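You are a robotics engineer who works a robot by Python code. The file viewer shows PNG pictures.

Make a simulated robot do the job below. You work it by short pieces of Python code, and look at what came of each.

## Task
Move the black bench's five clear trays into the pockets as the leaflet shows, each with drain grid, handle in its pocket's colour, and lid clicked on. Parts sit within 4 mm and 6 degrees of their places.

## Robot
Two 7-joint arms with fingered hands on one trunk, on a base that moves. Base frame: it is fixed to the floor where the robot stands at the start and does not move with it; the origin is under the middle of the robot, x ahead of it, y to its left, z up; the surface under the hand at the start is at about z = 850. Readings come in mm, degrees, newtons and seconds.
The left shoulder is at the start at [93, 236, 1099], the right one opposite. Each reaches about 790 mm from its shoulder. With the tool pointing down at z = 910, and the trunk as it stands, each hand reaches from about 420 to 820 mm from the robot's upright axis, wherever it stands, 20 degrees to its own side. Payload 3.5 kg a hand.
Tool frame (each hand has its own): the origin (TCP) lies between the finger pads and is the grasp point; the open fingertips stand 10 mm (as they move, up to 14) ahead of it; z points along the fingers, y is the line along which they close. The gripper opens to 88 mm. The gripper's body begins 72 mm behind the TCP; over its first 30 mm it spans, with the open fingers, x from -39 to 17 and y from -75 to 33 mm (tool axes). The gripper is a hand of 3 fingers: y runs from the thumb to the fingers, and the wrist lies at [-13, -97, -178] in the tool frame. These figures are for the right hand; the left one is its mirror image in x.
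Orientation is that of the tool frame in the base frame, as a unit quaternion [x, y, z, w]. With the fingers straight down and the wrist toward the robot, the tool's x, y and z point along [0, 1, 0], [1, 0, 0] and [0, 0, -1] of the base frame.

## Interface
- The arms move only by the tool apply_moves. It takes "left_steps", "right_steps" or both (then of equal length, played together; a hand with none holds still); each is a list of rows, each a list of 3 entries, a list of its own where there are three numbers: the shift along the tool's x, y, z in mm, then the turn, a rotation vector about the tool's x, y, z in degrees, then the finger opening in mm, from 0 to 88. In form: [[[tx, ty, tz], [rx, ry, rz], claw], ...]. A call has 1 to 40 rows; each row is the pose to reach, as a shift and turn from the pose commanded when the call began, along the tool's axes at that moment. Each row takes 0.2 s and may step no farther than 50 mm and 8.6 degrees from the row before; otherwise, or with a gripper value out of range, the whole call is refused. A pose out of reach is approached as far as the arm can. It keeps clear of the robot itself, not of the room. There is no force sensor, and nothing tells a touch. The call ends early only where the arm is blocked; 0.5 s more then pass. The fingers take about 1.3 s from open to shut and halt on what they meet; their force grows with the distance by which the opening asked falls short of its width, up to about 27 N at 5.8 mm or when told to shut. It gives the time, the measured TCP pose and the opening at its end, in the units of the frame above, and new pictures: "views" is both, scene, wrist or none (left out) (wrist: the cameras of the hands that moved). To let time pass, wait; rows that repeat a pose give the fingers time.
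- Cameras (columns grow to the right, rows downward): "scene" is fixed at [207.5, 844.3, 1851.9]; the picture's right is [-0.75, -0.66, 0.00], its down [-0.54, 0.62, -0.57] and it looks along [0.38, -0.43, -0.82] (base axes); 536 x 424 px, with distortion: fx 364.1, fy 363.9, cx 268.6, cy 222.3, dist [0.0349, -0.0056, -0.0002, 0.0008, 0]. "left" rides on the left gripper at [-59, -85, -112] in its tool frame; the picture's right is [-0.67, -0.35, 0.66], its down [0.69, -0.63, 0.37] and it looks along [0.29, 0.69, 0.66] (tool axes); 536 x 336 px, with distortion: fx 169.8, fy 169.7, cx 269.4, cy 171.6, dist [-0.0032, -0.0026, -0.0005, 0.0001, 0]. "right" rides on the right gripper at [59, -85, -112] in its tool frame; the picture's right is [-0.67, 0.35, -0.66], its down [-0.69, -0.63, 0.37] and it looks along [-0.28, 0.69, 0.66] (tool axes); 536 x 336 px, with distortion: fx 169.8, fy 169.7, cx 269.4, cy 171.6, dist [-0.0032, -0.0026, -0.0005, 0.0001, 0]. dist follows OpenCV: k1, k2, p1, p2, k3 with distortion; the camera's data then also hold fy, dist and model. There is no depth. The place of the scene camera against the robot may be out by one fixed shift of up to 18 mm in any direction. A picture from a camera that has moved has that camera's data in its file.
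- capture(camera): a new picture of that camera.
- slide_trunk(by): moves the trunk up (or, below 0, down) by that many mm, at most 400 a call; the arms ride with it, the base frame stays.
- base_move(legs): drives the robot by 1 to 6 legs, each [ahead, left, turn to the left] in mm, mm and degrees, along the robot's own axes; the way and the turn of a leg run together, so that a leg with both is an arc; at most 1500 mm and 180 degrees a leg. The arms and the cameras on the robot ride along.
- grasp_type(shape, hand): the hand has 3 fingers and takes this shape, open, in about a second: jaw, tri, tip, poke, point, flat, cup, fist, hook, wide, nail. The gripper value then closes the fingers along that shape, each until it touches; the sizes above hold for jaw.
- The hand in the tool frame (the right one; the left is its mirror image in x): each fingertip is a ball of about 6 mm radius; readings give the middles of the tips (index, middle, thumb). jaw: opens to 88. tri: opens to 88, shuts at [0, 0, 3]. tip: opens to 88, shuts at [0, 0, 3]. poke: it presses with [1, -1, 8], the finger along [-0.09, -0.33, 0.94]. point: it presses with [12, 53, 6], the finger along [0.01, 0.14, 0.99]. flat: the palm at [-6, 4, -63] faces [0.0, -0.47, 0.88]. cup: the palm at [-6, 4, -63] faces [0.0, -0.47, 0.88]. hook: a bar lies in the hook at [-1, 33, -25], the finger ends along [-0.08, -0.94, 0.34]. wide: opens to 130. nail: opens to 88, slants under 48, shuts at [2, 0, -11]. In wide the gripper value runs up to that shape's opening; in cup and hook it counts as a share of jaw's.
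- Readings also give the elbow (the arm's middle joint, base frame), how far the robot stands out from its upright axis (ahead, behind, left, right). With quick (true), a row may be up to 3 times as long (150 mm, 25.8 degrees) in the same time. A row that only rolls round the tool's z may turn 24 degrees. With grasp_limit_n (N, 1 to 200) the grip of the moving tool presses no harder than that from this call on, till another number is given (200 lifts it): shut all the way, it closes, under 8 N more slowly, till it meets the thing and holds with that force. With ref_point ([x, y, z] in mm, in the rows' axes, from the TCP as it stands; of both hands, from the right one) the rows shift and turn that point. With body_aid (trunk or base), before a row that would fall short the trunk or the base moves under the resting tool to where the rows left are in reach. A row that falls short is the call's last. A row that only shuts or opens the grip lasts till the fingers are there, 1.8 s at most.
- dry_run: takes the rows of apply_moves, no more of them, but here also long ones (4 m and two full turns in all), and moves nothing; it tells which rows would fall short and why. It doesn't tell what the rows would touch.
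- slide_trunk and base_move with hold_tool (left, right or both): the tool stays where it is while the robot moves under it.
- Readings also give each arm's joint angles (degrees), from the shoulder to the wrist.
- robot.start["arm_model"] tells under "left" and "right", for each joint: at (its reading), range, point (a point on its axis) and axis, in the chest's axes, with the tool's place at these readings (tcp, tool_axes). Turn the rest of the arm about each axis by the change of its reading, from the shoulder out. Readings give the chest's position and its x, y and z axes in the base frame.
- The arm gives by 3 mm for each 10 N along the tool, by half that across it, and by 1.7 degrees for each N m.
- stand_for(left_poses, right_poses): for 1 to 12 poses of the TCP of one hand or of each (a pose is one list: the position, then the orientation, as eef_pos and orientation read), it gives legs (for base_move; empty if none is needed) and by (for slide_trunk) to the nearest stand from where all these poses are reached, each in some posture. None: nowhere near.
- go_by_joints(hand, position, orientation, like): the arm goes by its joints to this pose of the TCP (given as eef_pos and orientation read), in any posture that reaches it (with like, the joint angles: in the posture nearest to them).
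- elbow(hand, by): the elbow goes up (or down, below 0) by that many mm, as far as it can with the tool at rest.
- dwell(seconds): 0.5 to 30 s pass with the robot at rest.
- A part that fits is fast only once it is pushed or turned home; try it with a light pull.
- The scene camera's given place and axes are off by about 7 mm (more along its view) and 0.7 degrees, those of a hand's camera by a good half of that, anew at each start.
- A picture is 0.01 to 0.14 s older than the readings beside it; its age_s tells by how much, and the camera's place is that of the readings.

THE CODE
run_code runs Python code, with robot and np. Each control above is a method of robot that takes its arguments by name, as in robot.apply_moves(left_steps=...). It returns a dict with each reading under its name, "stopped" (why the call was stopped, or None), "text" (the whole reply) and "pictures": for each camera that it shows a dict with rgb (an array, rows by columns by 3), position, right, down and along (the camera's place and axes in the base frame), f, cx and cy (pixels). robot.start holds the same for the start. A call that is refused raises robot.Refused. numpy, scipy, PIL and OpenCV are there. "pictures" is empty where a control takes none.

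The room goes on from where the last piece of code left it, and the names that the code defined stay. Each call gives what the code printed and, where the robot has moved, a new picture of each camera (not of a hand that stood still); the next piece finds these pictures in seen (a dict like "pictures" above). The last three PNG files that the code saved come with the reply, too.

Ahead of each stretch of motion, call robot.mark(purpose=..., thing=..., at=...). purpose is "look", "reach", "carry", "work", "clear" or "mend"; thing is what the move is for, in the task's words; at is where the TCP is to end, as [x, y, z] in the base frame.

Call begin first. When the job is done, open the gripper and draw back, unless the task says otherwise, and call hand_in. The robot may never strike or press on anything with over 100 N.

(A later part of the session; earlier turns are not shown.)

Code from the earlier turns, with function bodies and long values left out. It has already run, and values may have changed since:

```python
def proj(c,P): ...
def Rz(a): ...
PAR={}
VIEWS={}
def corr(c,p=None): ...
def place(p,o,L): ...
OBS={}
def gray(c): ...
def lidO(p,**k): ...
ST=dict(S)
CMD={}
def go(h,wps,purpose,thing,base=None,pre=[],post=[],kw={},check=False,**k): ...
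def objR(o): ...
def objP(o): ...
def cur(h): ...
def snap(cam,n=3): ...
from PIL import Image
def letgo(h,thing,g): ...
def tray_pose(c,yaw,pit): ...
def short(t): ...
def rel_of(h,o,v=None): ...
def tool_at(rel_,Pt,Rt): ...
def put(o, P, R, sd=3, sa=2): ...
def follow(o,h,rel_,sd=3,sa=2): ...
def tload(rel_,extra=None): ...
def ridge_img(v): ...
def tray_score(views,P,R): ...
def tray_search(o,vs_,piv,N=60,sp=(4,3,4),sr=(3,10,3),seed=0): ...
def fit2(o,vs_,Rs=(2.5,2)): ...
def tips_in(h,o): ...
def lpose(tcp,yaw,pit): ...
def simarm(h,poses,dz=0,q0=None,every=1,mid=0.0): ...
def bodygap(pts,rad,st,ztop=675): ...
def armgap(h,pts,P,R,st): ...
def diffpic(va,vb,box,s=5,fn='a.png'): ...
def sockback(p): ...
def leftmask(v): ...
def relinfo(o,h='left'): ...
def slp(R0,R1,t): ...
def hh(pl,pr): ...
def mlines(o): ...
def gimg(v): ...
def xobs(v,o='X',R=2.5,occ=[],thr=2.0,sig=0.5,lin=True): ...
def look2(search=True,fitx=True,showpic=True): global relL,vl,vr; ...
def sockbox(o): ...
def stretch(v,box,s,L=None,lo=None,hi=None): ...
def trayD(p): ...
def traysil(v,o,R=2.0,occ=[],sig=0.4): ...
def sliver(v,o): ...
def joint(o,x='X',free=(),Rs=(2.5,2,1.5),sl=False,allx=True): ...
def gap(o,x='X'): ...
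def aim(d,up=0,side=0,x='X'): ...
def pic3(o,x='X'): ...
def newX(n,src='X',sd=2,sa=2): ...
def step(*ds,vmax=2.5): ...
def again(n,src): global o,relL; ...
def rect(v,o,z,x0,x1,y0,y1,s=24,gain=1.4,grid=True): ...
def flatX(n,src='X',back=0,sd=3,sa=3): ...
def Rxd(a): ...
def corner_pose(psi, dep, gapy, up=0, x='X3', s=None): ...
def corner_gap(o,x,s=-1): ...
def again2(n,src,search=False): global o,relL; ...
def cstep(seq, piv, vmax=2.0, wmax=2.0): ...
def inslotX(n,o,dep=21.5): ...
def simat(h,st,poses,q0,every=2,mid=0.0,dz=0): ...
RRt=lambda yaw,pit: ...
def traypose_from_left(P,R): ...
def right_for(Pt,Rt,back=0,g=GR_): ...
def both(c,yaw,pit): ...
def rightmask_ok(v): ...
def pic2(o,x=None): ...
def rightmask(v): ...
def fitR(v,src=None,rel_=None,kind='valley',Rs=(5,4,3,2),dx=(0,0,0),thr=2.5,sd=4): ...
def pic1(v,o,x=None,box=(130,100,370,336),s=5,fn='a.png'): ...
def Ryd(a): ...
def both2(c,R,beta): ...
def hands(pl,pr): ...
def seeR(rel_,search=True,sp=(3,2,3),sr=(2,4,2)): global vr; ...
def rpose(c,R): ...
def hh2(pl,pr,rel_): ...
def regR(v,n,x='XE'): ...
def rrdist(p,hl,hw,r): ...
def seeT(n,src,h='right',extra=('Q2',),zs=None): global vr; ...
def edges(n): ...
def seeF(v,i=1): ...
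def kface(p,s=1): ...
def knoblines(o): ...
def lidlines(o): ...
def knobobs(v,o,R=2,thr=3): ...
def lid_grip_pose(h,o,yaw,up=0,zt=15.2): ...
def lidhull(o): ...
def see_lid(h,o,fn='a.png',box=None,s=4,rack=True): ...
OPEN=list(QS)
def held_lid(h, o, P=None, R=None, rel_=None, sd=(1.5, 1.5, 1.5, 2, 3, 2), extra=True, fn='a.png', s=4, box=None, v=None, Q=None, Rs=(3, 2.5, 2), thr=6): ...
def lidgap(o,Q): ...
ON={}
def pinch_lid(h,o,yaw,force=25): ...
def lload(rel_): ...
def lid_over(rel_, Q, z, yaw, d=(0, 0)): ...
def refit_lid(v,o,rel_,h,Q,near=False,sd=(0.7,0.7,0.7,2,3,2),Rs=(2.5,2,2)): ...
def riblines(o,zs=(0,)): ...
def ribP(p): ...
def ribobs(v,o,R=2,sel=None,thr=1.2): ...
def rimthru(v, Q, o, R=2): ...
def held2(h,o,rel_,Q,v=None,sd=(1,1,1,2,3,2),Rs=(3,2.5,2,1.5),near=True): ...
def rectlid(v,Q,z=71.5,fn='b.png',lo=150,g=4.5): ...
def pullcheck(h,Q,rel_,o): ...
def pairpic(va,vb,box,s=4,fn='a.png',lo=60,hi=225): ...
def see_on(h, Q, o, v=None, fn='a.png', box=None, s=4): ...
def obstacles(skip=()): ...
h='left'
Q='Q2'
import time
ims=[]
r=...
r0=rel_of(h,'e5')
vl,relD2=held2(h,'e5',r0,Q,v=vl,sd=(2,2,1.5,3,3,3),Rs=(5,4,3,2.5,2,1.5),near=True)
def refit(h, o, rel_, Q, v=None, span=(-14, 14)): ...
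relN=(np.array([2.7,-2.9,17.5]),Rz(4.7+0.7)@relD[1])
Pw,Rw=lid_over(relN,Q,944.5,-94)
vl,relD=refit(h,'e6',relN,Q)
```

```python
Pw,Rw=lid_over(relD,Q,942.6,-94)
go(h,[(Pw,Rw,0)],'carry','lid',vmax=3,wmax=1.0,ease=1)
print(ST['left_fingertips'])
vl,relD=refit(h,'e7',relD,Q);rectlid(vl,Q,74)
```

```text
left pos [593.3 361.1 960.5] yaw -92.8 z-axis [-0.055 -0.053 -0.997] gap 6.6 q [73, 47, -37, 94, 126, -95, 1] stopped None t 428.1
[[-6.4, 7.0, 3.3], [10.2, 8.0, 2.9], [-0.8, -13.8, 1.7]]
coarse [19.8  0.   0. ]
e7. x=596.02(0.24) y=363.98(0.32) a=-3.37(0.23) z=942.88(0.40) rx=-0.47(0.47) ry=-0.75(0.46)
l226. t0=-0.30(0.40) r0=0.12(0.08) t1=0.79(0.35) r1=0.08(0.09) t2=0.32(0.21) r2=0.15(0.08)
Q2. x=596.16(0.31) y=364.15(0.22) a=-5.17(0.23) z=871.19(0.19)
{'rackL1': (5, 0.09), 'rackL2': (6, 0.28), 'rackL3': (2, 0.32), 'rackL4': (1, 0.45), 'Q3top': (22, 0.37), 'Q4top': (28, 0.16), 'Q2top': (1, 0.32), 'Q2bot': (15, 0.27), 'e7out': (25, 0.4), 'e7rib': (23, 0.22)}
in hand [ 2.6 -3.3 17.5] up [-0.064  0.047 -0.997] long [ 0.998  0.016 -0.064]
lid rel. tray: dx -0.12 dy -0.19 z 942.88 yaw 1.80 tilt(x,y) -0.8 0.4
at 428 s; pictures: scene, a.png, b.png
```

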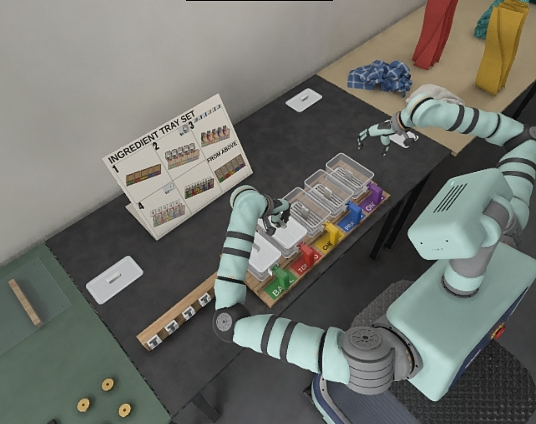

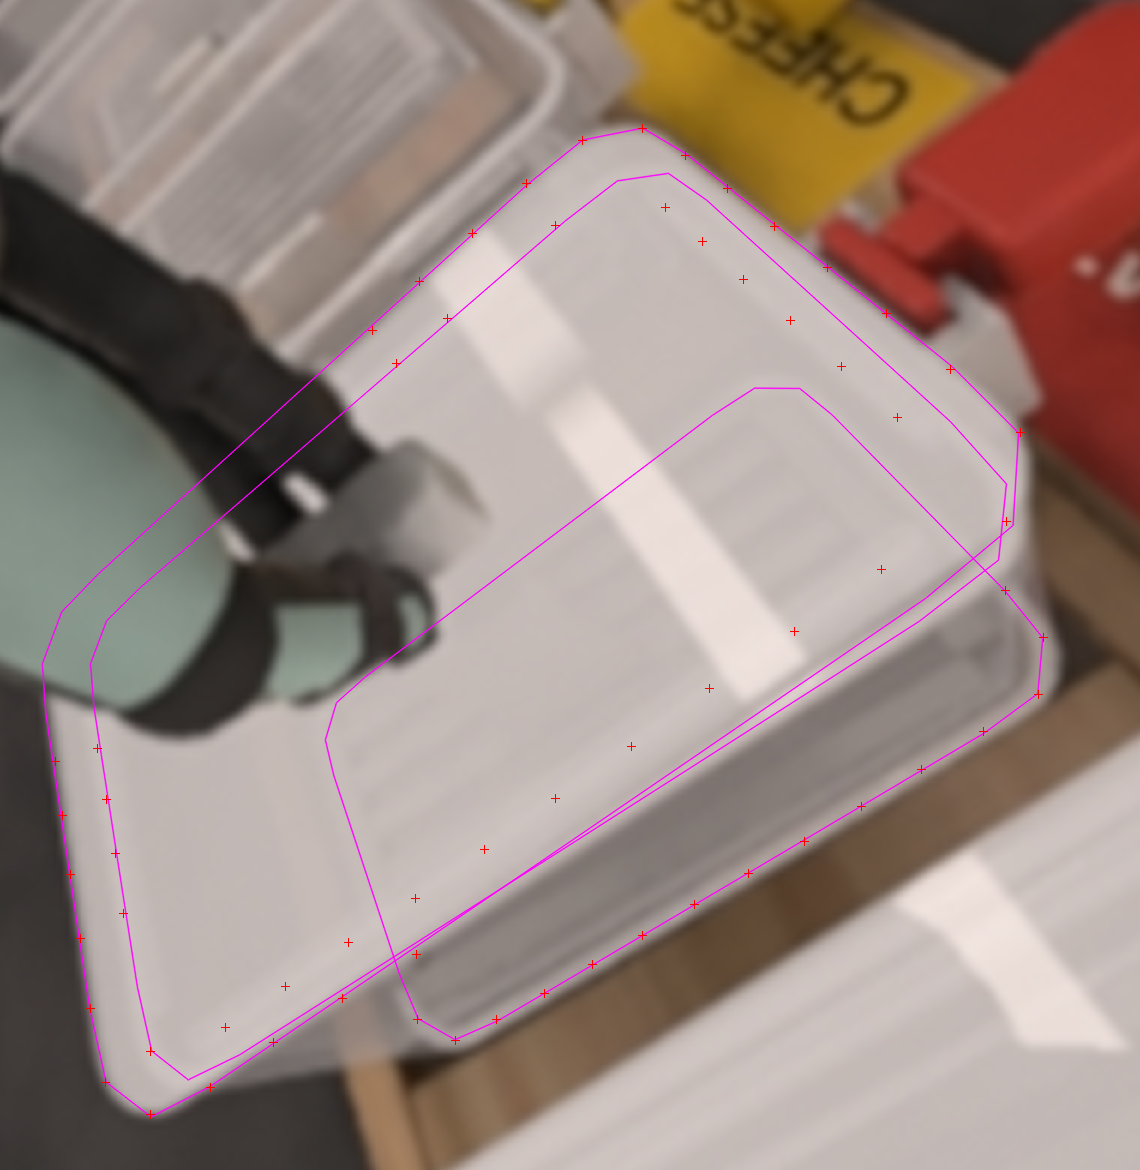

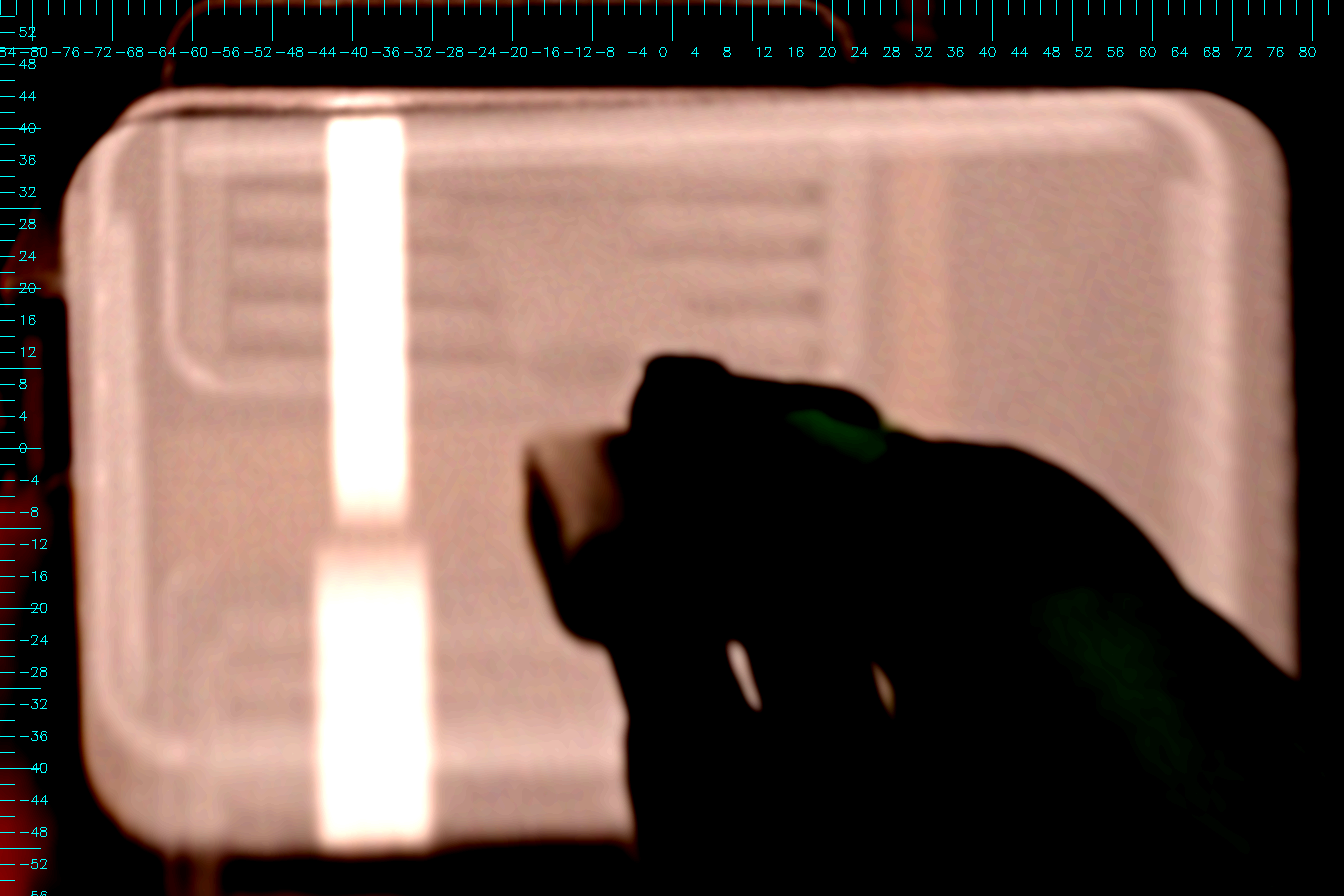

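```python
relN=(relD[0],Rz(0.45)@relD[1]);print(relN[1][:,0])
go(h,[(*lid_over(relN,Q,942.0,-94),0),(*lid_over(relN,Q,937.4,-94),0)],'carry','lid',vmax=3,wmax=1.2,blend=0.2)
print(ST['left_fingertips'])
vl,relD=refit(h,'e8',relD,Q,span=(-6,6));rectlid(vl,Q,71.5)
```

```text
[ 0.9976848   0.02399504 -0.06363392]
left pos [594.4 362.6 956.9] yaw -93.8 z-axis [-0.07  -0.05  -0.996] gap 7.3 q [73, 47, -37, 93, 127, -96, -1] stopped None t 429.5
[[-4.9, 8.3, 4.7], [8.7, 7.8, 3.7], [-0.1, -12.9, 1.6]]
coarse [19.5 -1.5  2. ]
e8. x=597.14(0.26) y=365.02(0.31) a=-4.33(0.24) z=940.84(0.39) rx=1.06(0.43) ry=-1.82(0.48)
l227. t0=-0.04(0.39) r0=0.07(0.07) t1=0.37(0.33) r1=0.02(0.08) t2=-0.01(0.21) r2=0.17(0.08)
Q2. x=596.14(0.26) y=364.03(0.21) a=-5.19(0.22) z=871.20(0.19)
{'rackL1': (5, 0.09), 'rackL2': (6, 0.31), 'rackL3': (2, 0.3), 'Q3top': (22, 0.33), 'Q4top': (27, 0.18), 'Q2top': (4, 0.54), 'Q2bot': (15, 0.14), 'e8out': (31, 0.49), 'e8rib': (19, 1.16), 'rackL5': (1, 0.92)}
in hand [ 3.8 -4.1 16.4] up [-0.098  0.072 -0.993] long [ 0.995  0.014 -0.097]
lid rel. tray: dx 0.90 dy 1.08 z 940.84 yaw 0.86 tilt(x,y) -1.8 -1.1
at 429 s; pictures: scene, left, a.png, b.png
```

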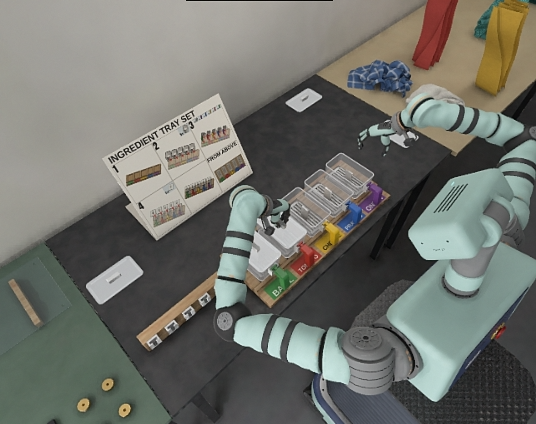

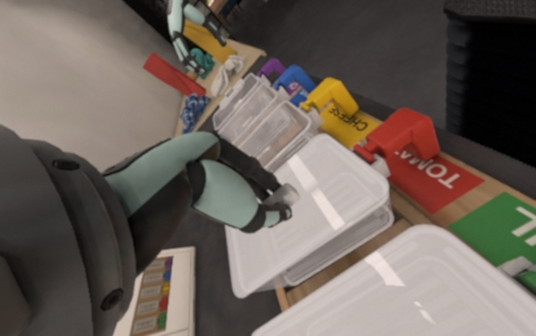

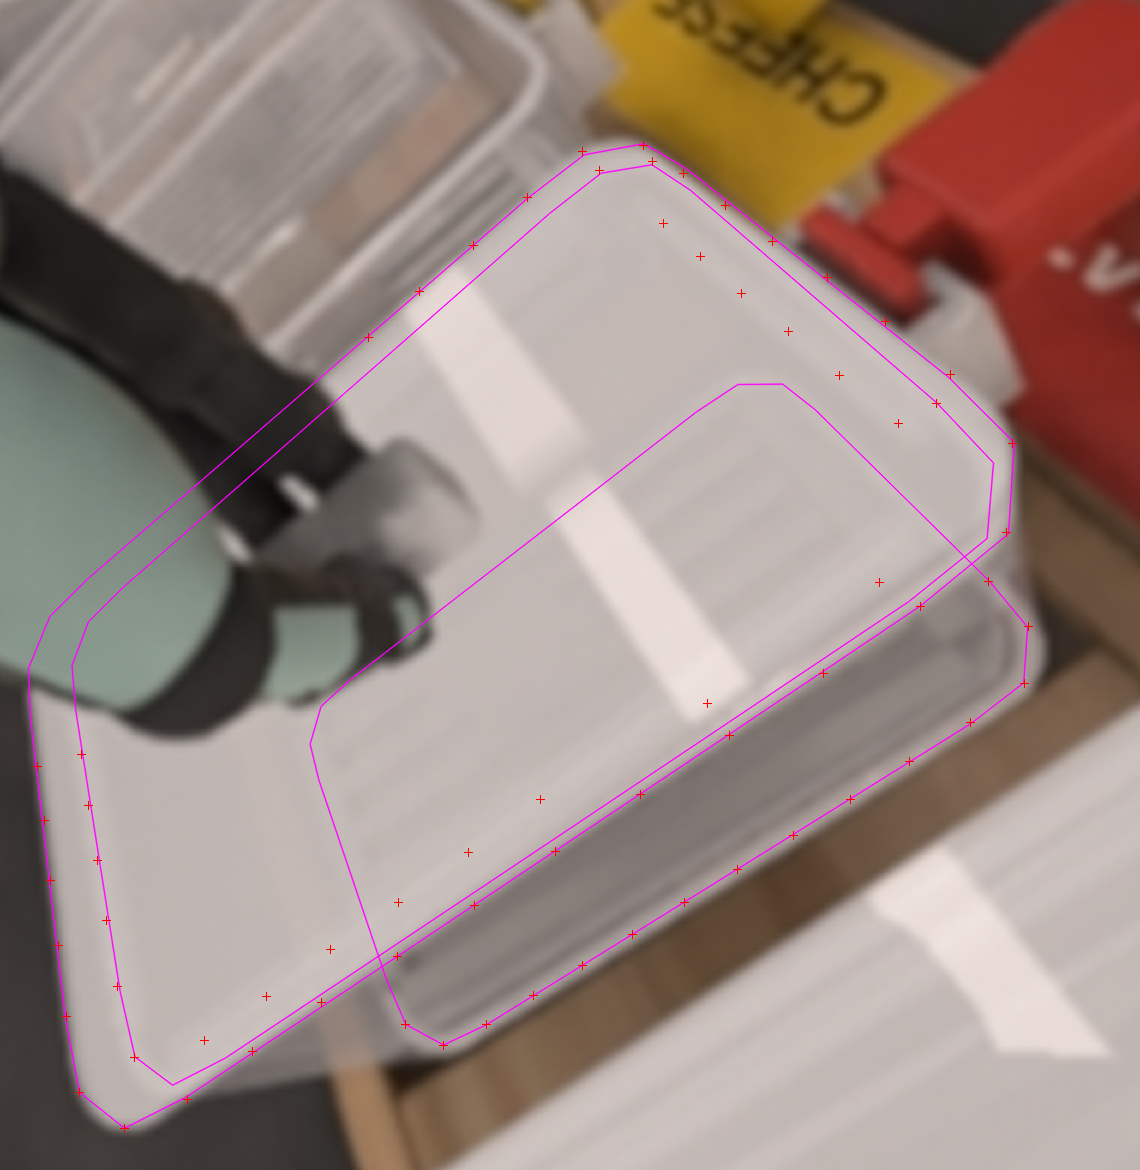

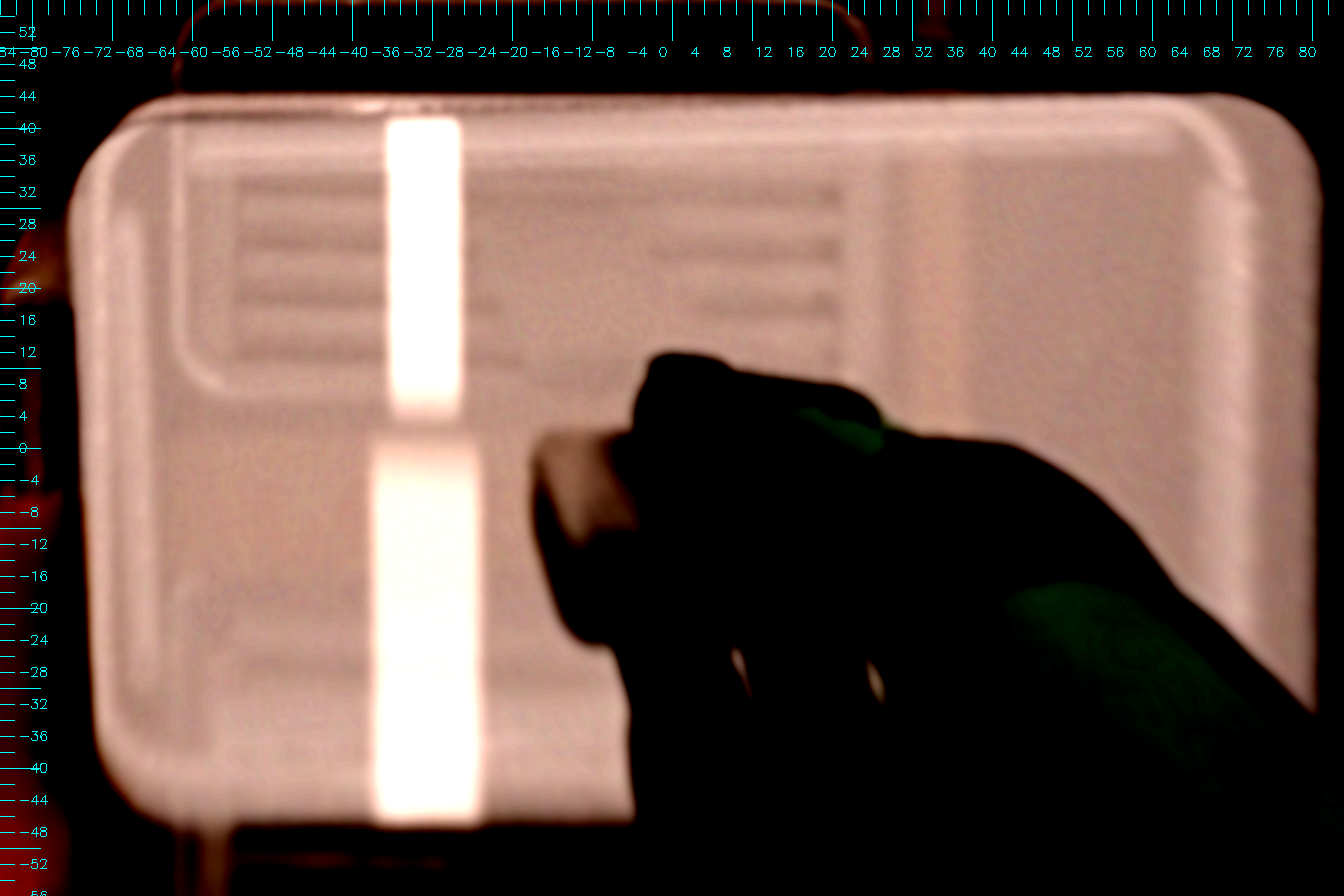

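```python
def nudged(h,Q,o,dxy,dyaw,dz,base=None):
    Pc,Rc=base or CMD[h];c=objP(o);Rn=Rz(dyaw)
    return c+Rn@(Pc-c)+objR(Q)@np.r_[dxy,0]+[0,0,dz],Rn@Rc
wp=[(*nudged(h,Q,'e8',(0,0),0,2.4),0),(*nudged(h,Q,'e8',(-1.0,-1.2),-1.3,2.4),0),(*nudged(h,Q,'e8',(-1.0,-1.2),-1.3,-0.3),0)]
go(h,wp,'carry','lid',base=CMD[h],vmax=2.0,wmax=0.7,blend=0.3,ease=1)
print(ST['left_fingertips'])
vl,relD=refit(h,'e9',relD,Q,span=(-6,6));rectlid(vl,Q,71.5)
```

```text
left pos [592.7 360.7 956.7] yaw -94.7 z-axis [-0.072 -0.045 -0.996] gap 7.3 q [73, 46, -37, 92, 128, -96, -1] stopped None t 430.9
[[-4.9, 8.3, 4.7], [8.6, 9.6, 3.2], [-0.1, -12.9, 1.6]]
coarse [19.5  2.  -2. ]
e9. x=595.78(0.25) y=363.22(0.33) a=-5.03(0.25) z=938.54(0.40) rx=-0.89(0.48) ry=-0.48(0.49)
l228. t0=-0.16(0.39) r0=0.19(0.08) t1=0.39(0.34) r1=0.07(0.09) t2=0.51(0.21) r2=0.20(0.08)
Q2. x=595.64(0.26) y=364.06(0.22) a=-5.13(0.21) z=871.22(0.19)
{'rackL1': (5, 0.18), 'rackL2': (6, 0.2), 'rackL3': (2, 0.36), 'Q3top': (21, 0.36), 'Q4top': (24, 0.27), 'Q2top': (4, 0.62), 'Q2bot': (15, 0.11), 'e9out': (31, 0.71), 'e9rib': (14, 0.8)}
in hand [ 3.1 -3.4 17.1] up [-0.077  0.037 -0.996] long [ 0.997  0.007 -0.076]
lid rel. tray: dx 0.22 dy -0.82 z 938.54 yaw 0.10 tilt(x,y) -0.5 0.9
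at 431 s; pictures: scene, a.png, b.png
```

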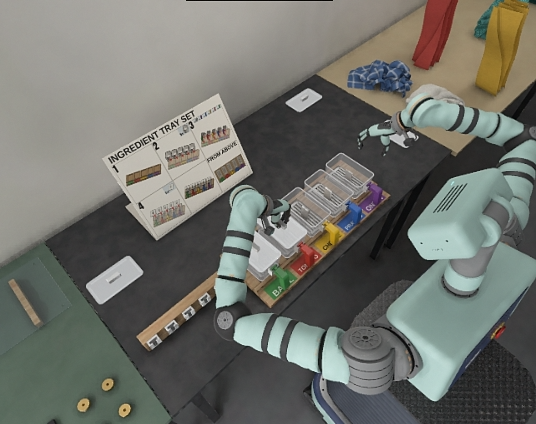

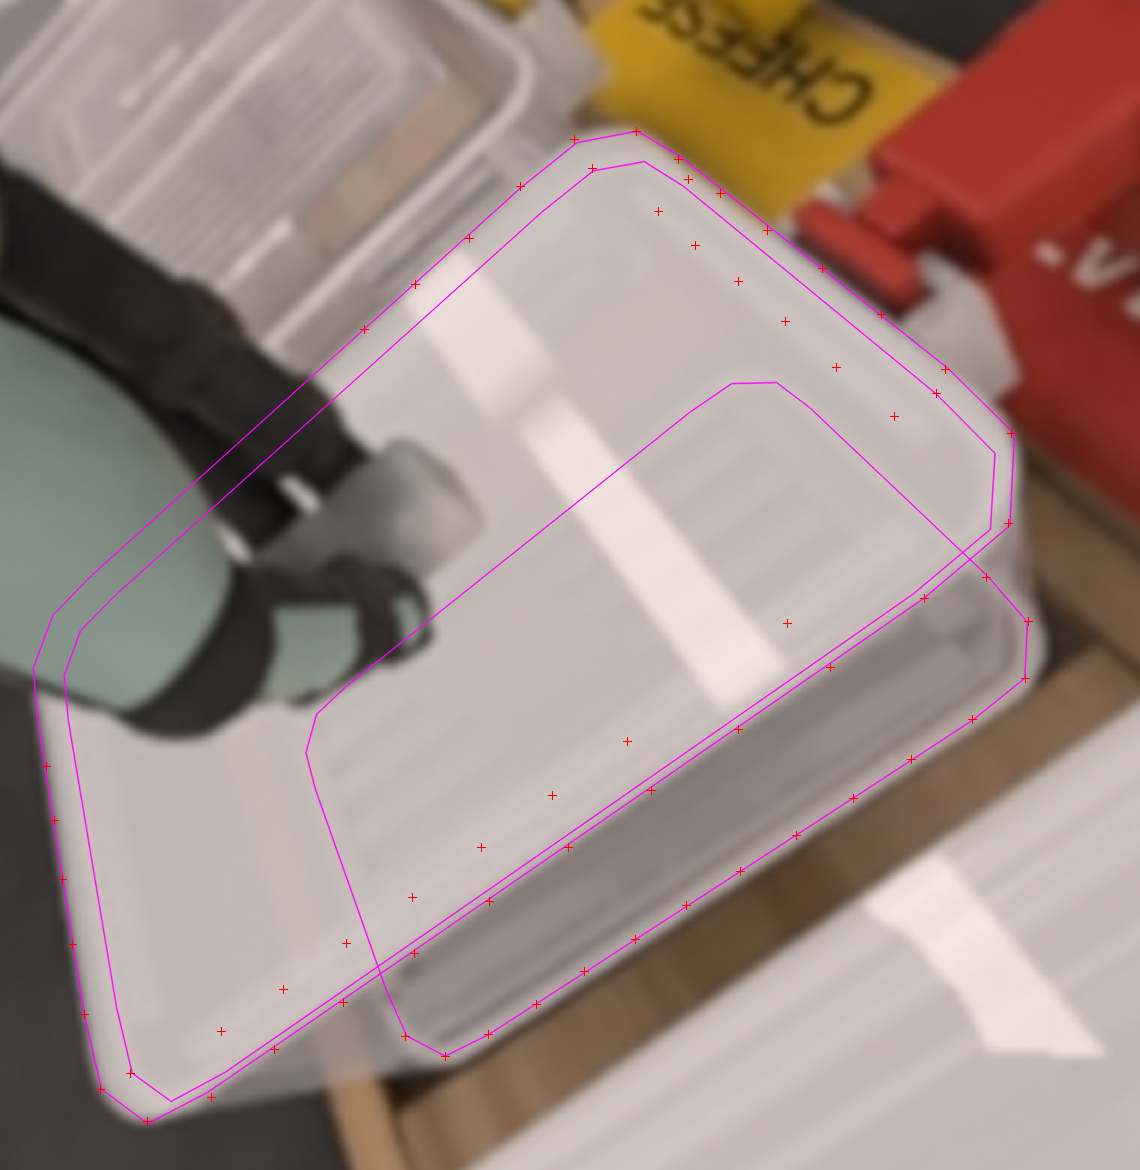

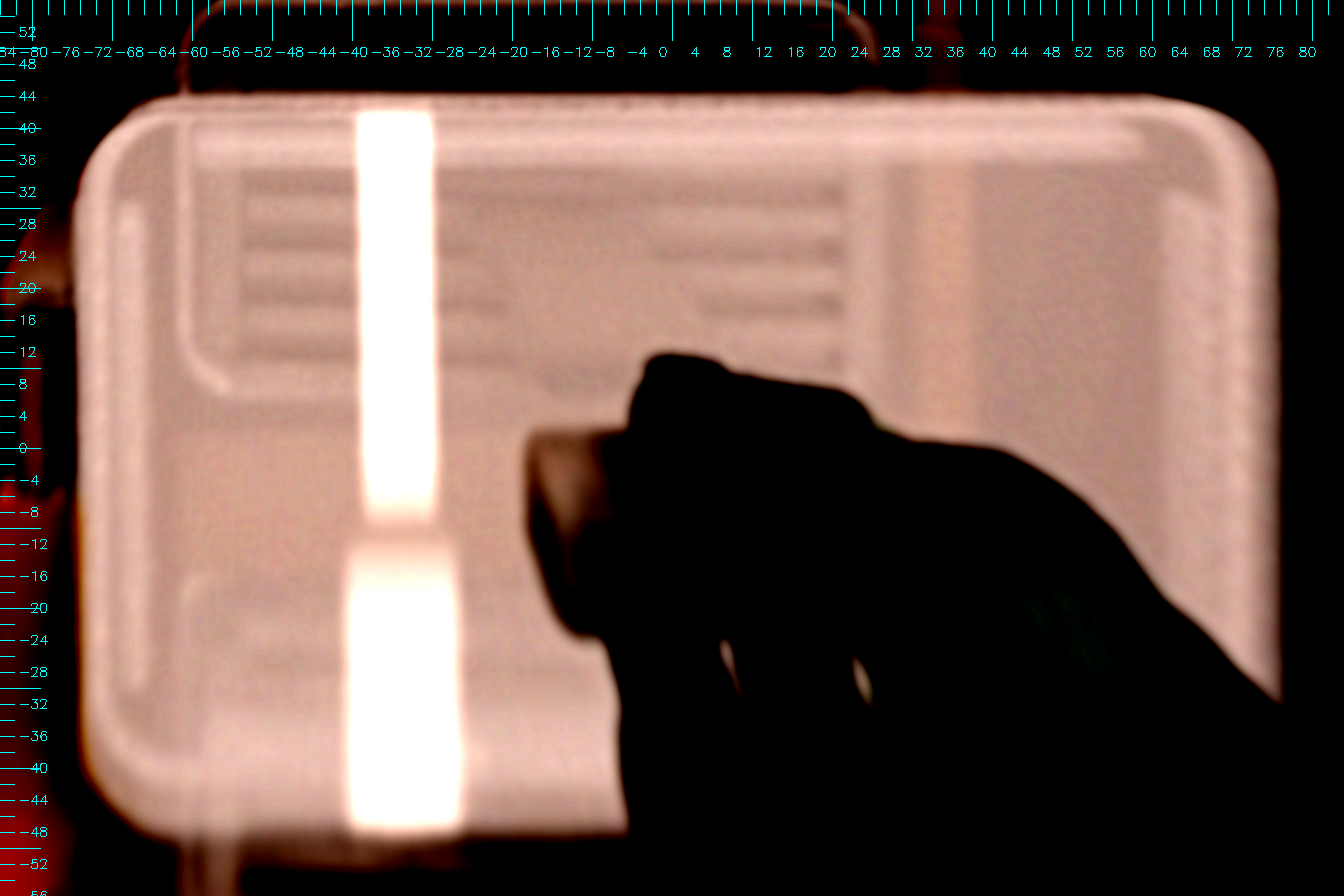

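```python
print(CMD[h][0],cur(h)[0])
go(h,[(CMD[h][0]+[0,0,-9],CMD[h][1],0)],'work','lid',base=CMD[h],vmax=3.0,ease=1,kw=dict(grasp_limit_n=22))
print(ST['left_fingertips'])
vp,relP=held2(h,'e10',relD,Q,sd=(1,1,2,2,3,2));rectlid(vp,Q,71.5)
```

```text
[593.38137726 360.72119487 954.89666029] [593.62483242 360.93883615 955.98145789]
left pos [593.6 362.4 952.4] yaw -94.7 z-axis [-0.066 -0.051 -0.996] gap 5.4 q [73, 46, -37, 92, 127, -96, -2] stopped None t 431.8
[[-5.8, 6.8, 4.0], [8.1, 8.4, 2.7], [-0.1, -12.9, 1.6]]
e10. x=595.81(0.24) y=362.83(0.31) a=-4.75(0.23) z=937.03(0.40) rx=-0.72(0.45) ry=-0.59(0.45)
l229. t0=-0.39(0.39) r0=0.18(0.08) t1=0.63(0.35) r1=-0.00(0.09) t2=-0.60(0.21) r2=0.17(0.08)
Q2. x=595.13(0.32) y=363.97(0.22) a=-5.13(0.22) z=871.20(0.19)
{'rackL1': (5, 0.08), 'rackL2': (6, 0.39), 'rackL3': (1, 0.27), 'Q3top': (21, 0.33), 'Q4top': (25, 0.24), 'Q2top': (3, 0.71), 'Q2bot': (15, 0.1), 'e10out': (31, 0.43), 'e10rib': (19, 0.25)}
in hand [ 2.9 -3.2 16. ] up [-0.075  0.043 -0.996] long [ 0.997  0.004 -0.075]
lid rel. tray: dx 0.78 dy -1.07 z 937.03 yaw 0.38 tilt(x,y) -0.6 0.7
at 432 s; pictures: scene, a.png, b.png
```

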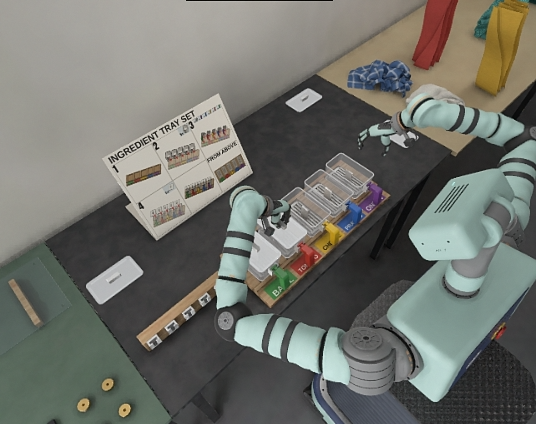

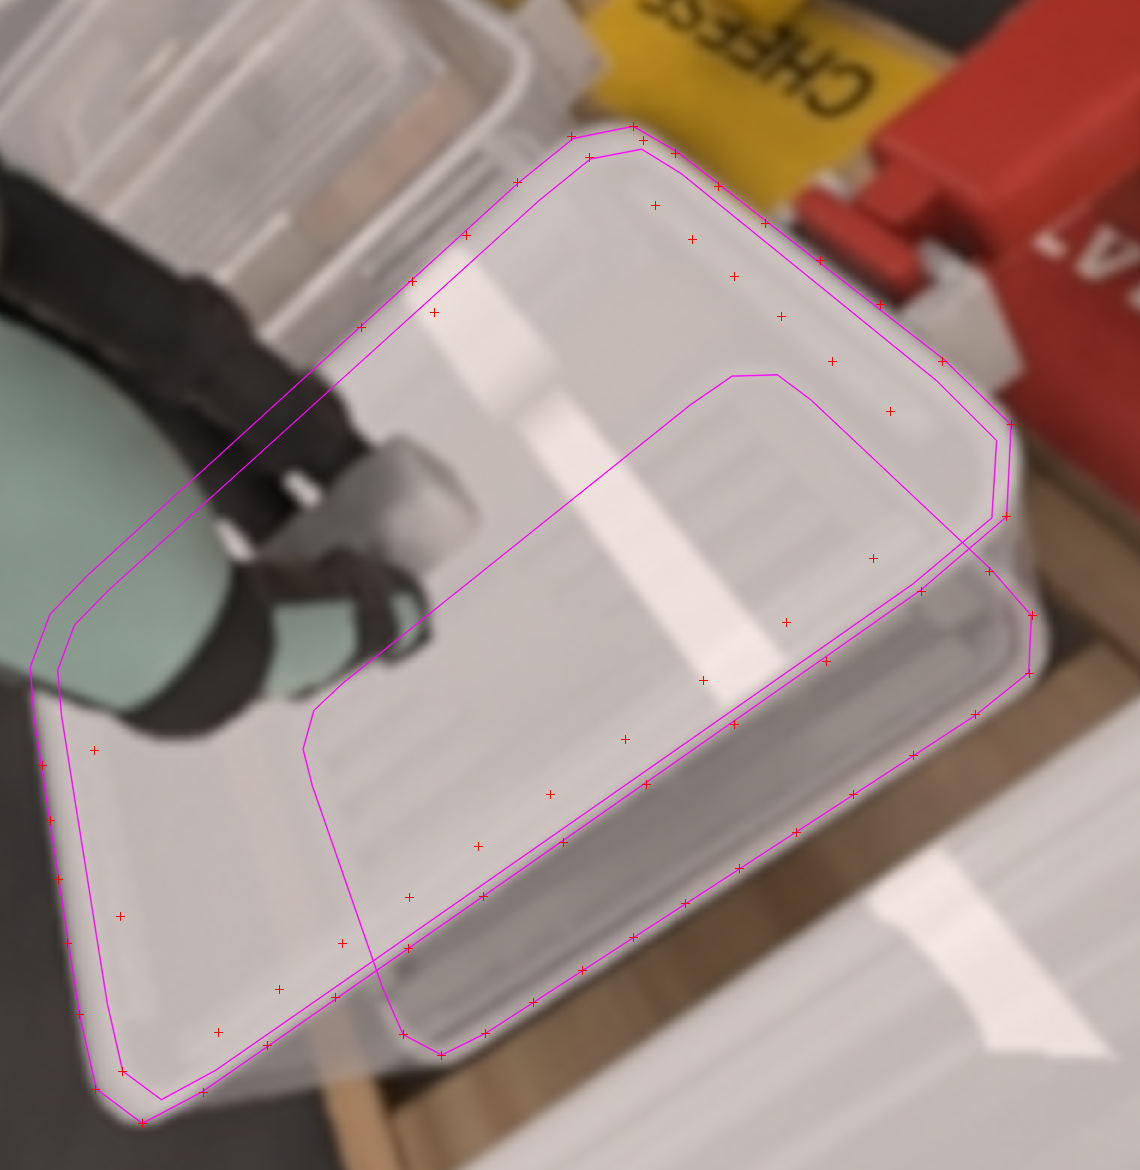

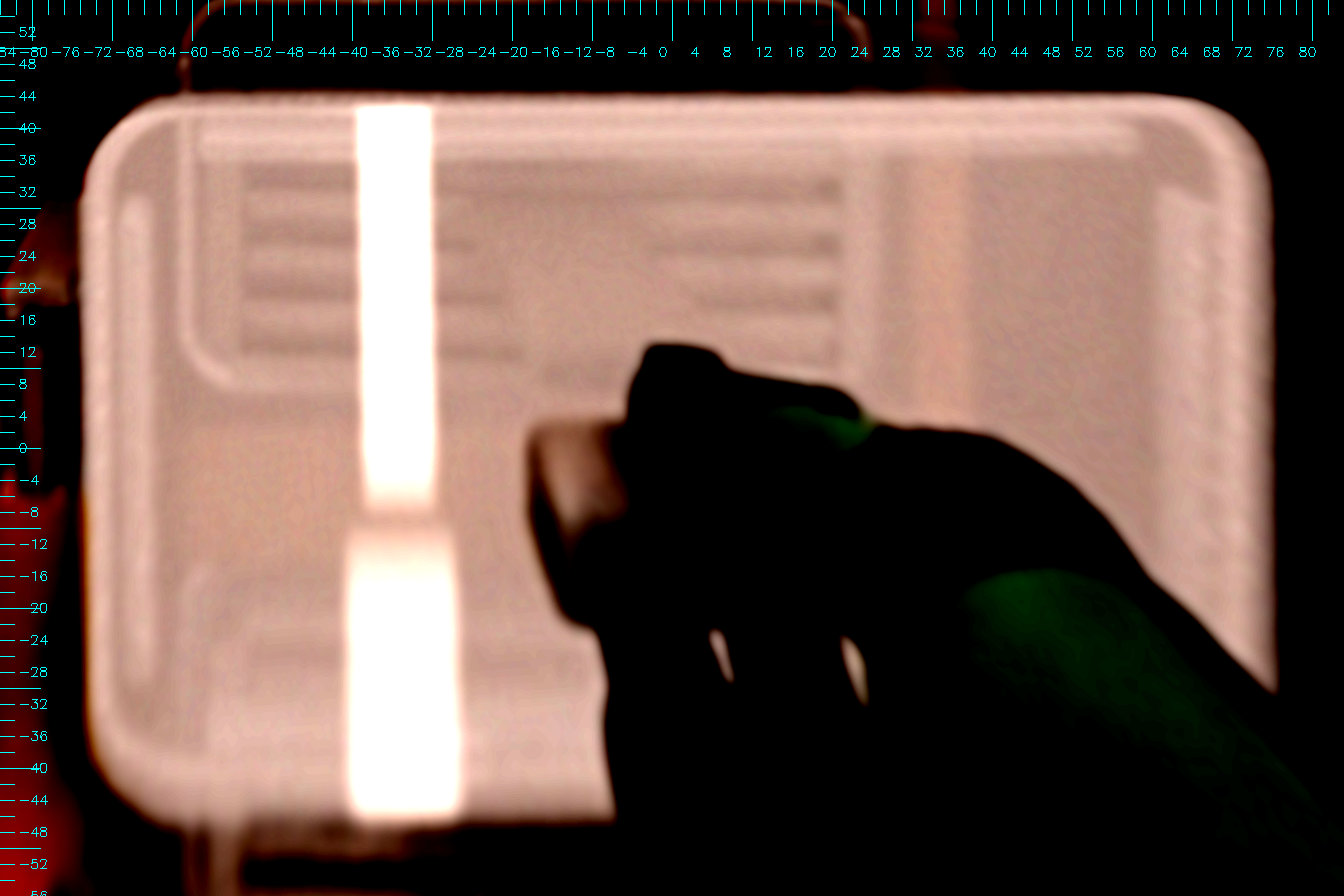

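```python
zrest=cur(h)[0][2]+0.8;print(zrest)
go(h,[(np.r_[CMD[h][0][:2],zrest+3.2],CMD[h][1],0)],'work','lid',base=CMD[h],vmax=4,ease=1,kw=dict(grasp_limit_n=16))
vq=pullcheck(h,Q,relP,'e11');pairpic(vp,vq,(220,110,410,305),fn='a.png');diffpic(vp,vq,(220,110,410,305),fn='b.png')
```

```text
954.1766011907297
left pos [593.7 360.9 956.9] yaw -95.1 z-axis [-0.07  -0.045 -0.997] gap 5.5 q [73, 46, -37, 93, 128, -96, -1] stopped None t 433.1
e11. x=595.78(0.26) y=363.62(0.34) a=-5.39(0.27) z=940.31(0.44) rx=0.33(0.52) ry=-1.11(0.50)
e11t. x=596.28(0.35) y=364.26(0.45) a=-5.24(0.59) z=873.15(1.72) rx=0.02(1.45) ry=-2.08(2.03)
at 434 s; pictures: scene, left, a.png, b.png
```

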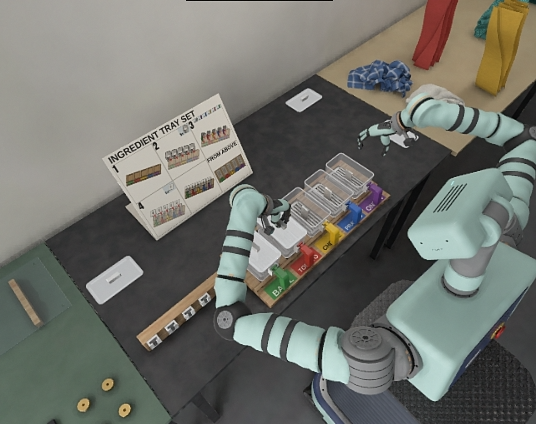

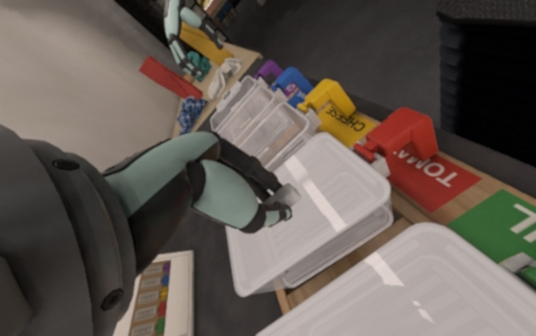

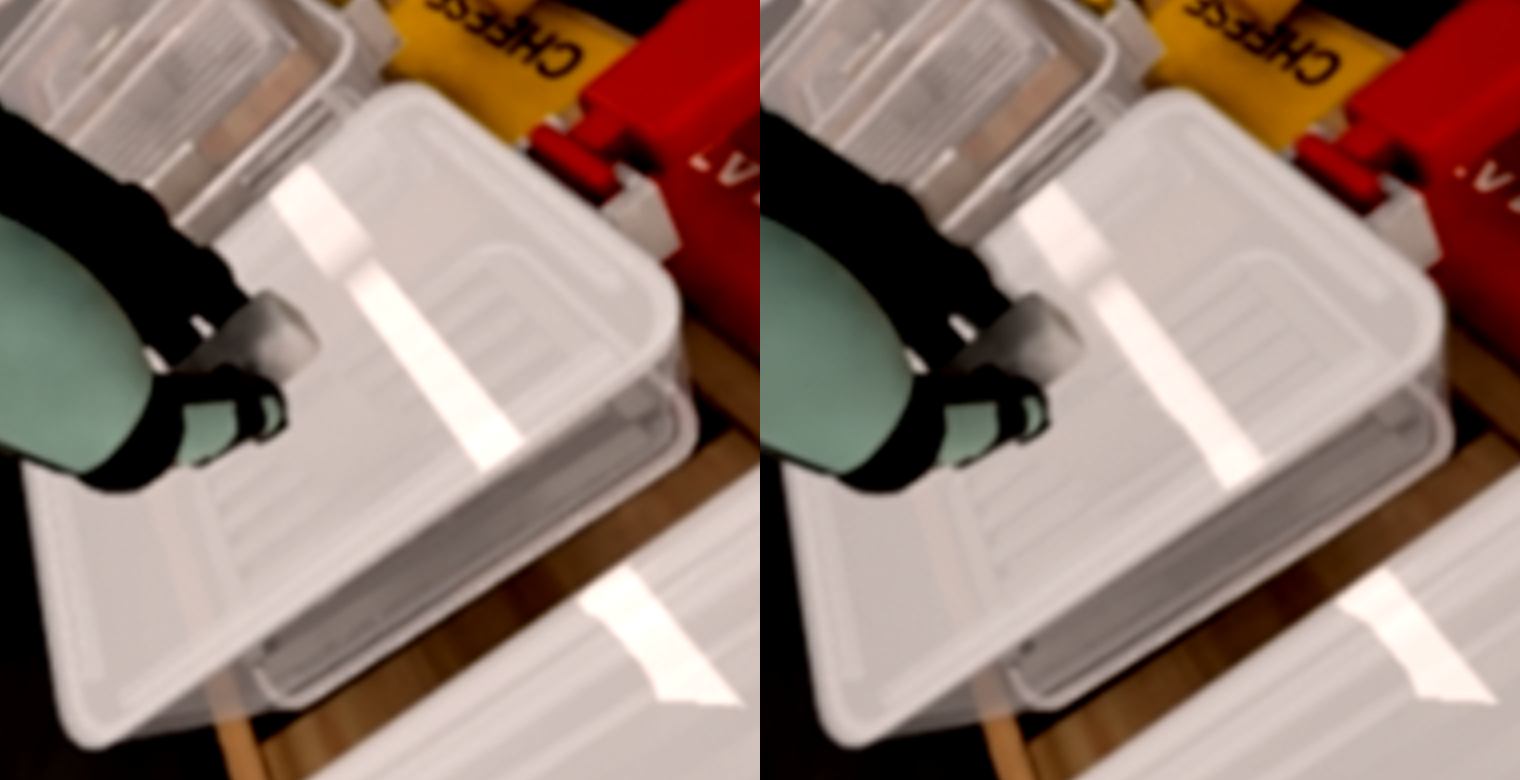

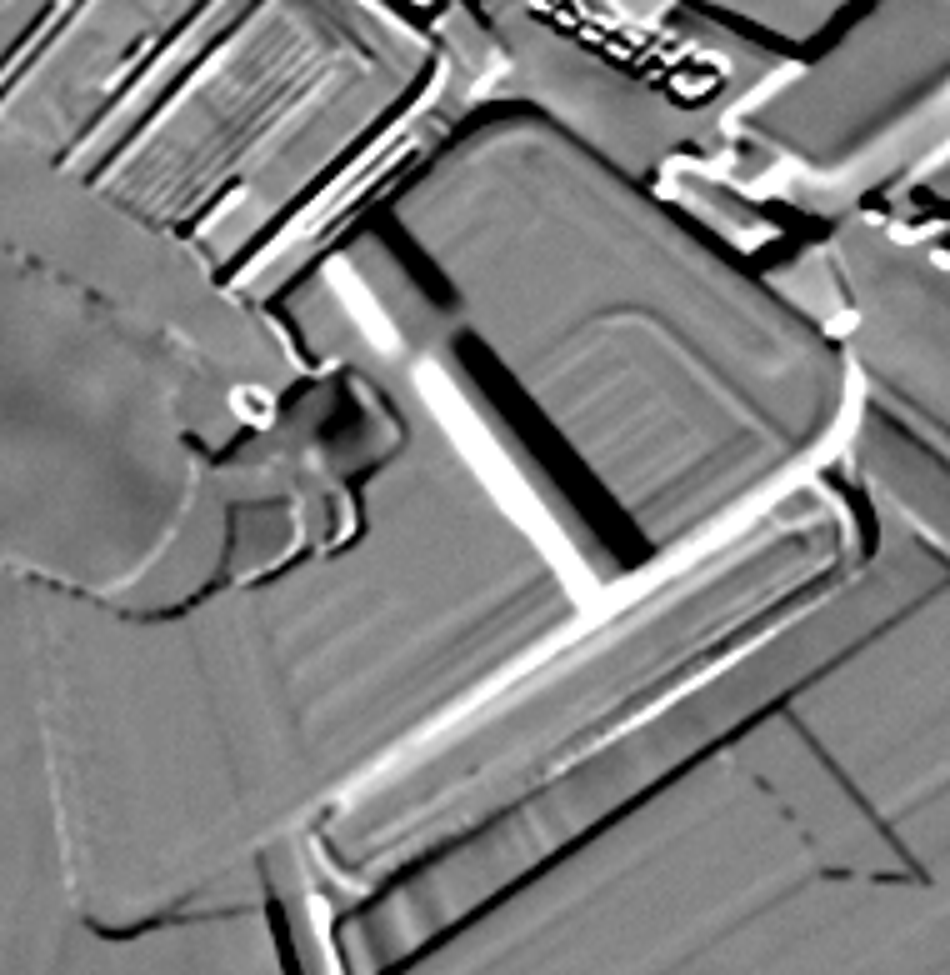

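```python
def lidrect(v,o,fn=None,lo=150,g=4.5):
    return np.clip((rect(v,o,5.3,-84,84,-56,56,s=5,gain=1.0).astype(float)-lo)*g,0,255).astype(np.uint8)
Image.fromarray(np.vstack([np.hstack([lidrect(vp,'e10'),lidrect(vq,'e11')]),np.hstack([lidrect('l227','e8'),lidrect('l228','e9')])])).save('a.png')
```

```text
at 434 s; pictures: a.png
```

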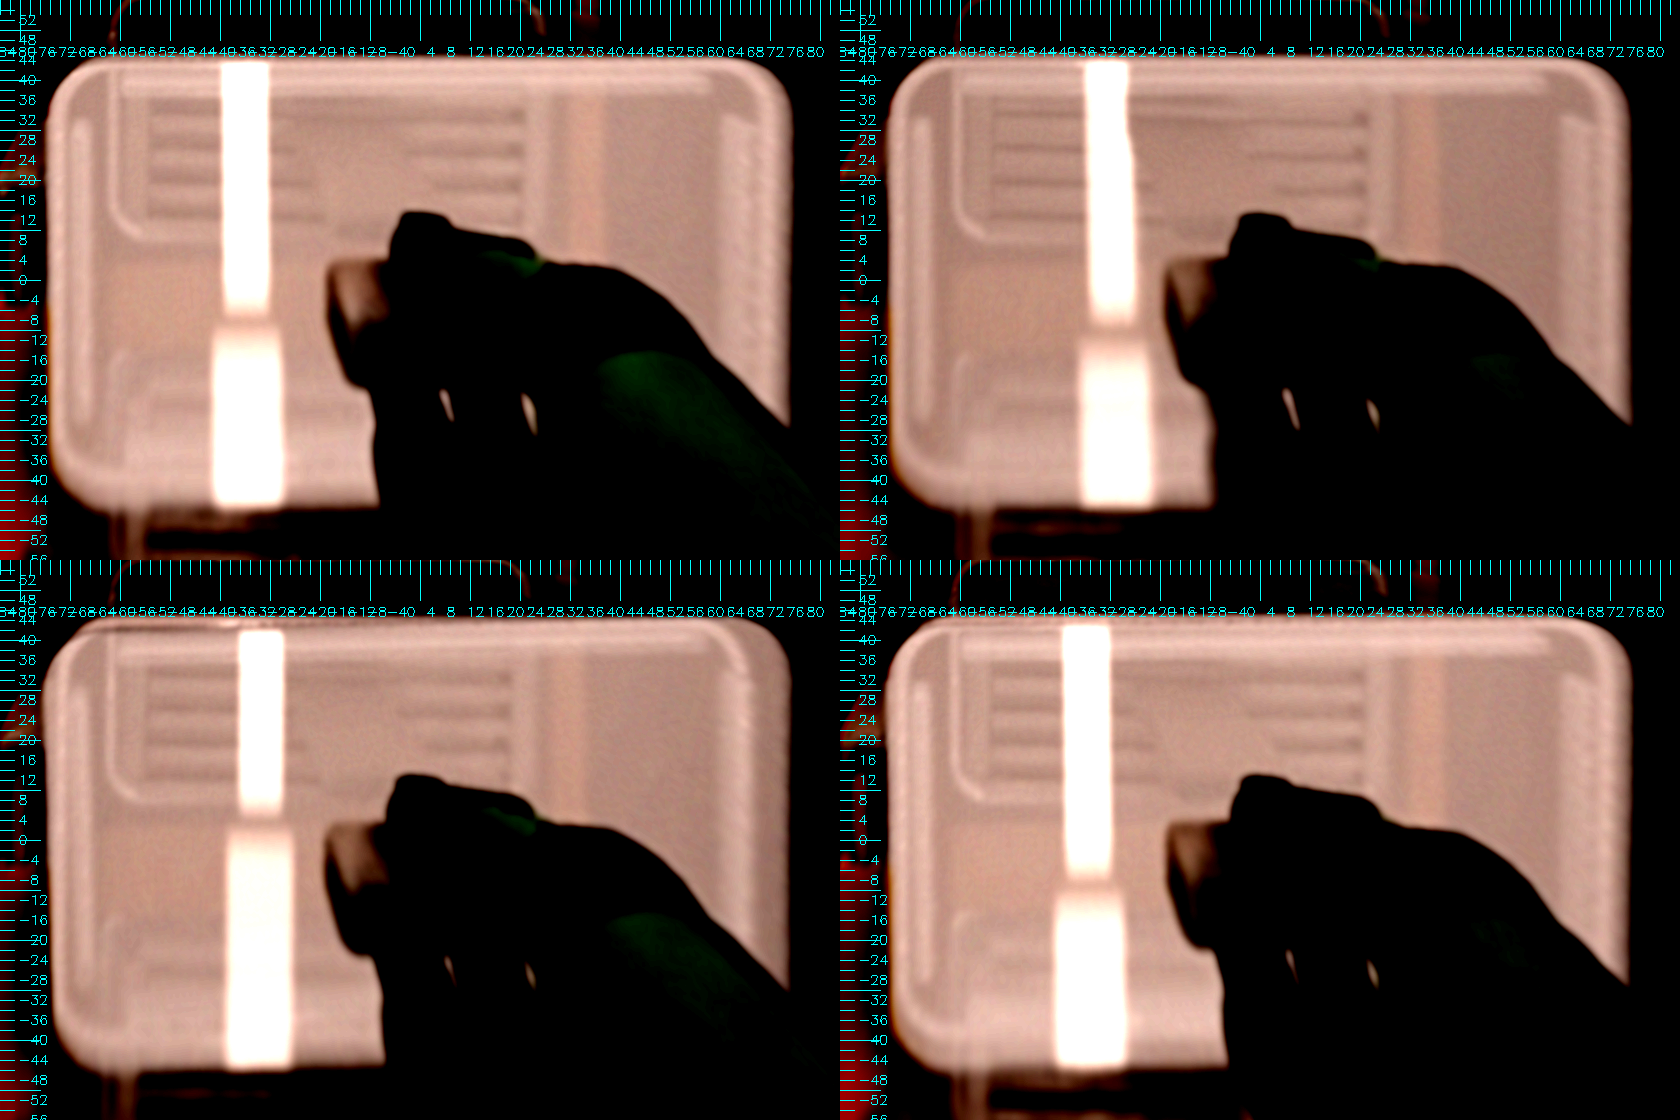

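```python
go(h,[(np.r_[CMD[h][0][:2],zrest-0.8],CMD[h][1],0)],'work','lid',base=CMD[h],vmax=3,ease=1)
letgo(h,'lid',30);OPEN.remove(Q)
vo=see_on(h,Q,'C2');ON[Q]='C2'
```

```text
left pos [592.7 360.9 955. ] yaw -95.1 z-axis [-0.074 -0.047 -0.996] gap 5.8 q [73, 46, -37, 92, 128, -96, -2] stopped None t 434.4
left pos [593.4 360.3 953.8] yaw -95.1 z-axis [-0.072 -0.045 -0.996] gap 35.2 q [73, 46, -38, 92, 128, -96, -2] stopped None t 436.1
[[-4.5, 20.9, 3.1], [9.3, 21.0, 3.1], [0.5, -27.1, 2.0]]
C2. x=595.48(0.25) y=363.24(0.31) a=-4.99(0.23) z=937.48(0.41) rx=-0.18(0.43) ry=-0.38(0.45)
Q2. x=595.07(0.35) y=364.09(0.22) a=-5.26(0.22) z=871.17(0.24)
lid rel. tray: dx 0.49 dy -0.81 z 937.48 yaw 0.26 tilt(x,y) -0.4 0.2
pocket [595.7 363.8 869.8]
at 436 s; pictures: scene, left, a.png
```

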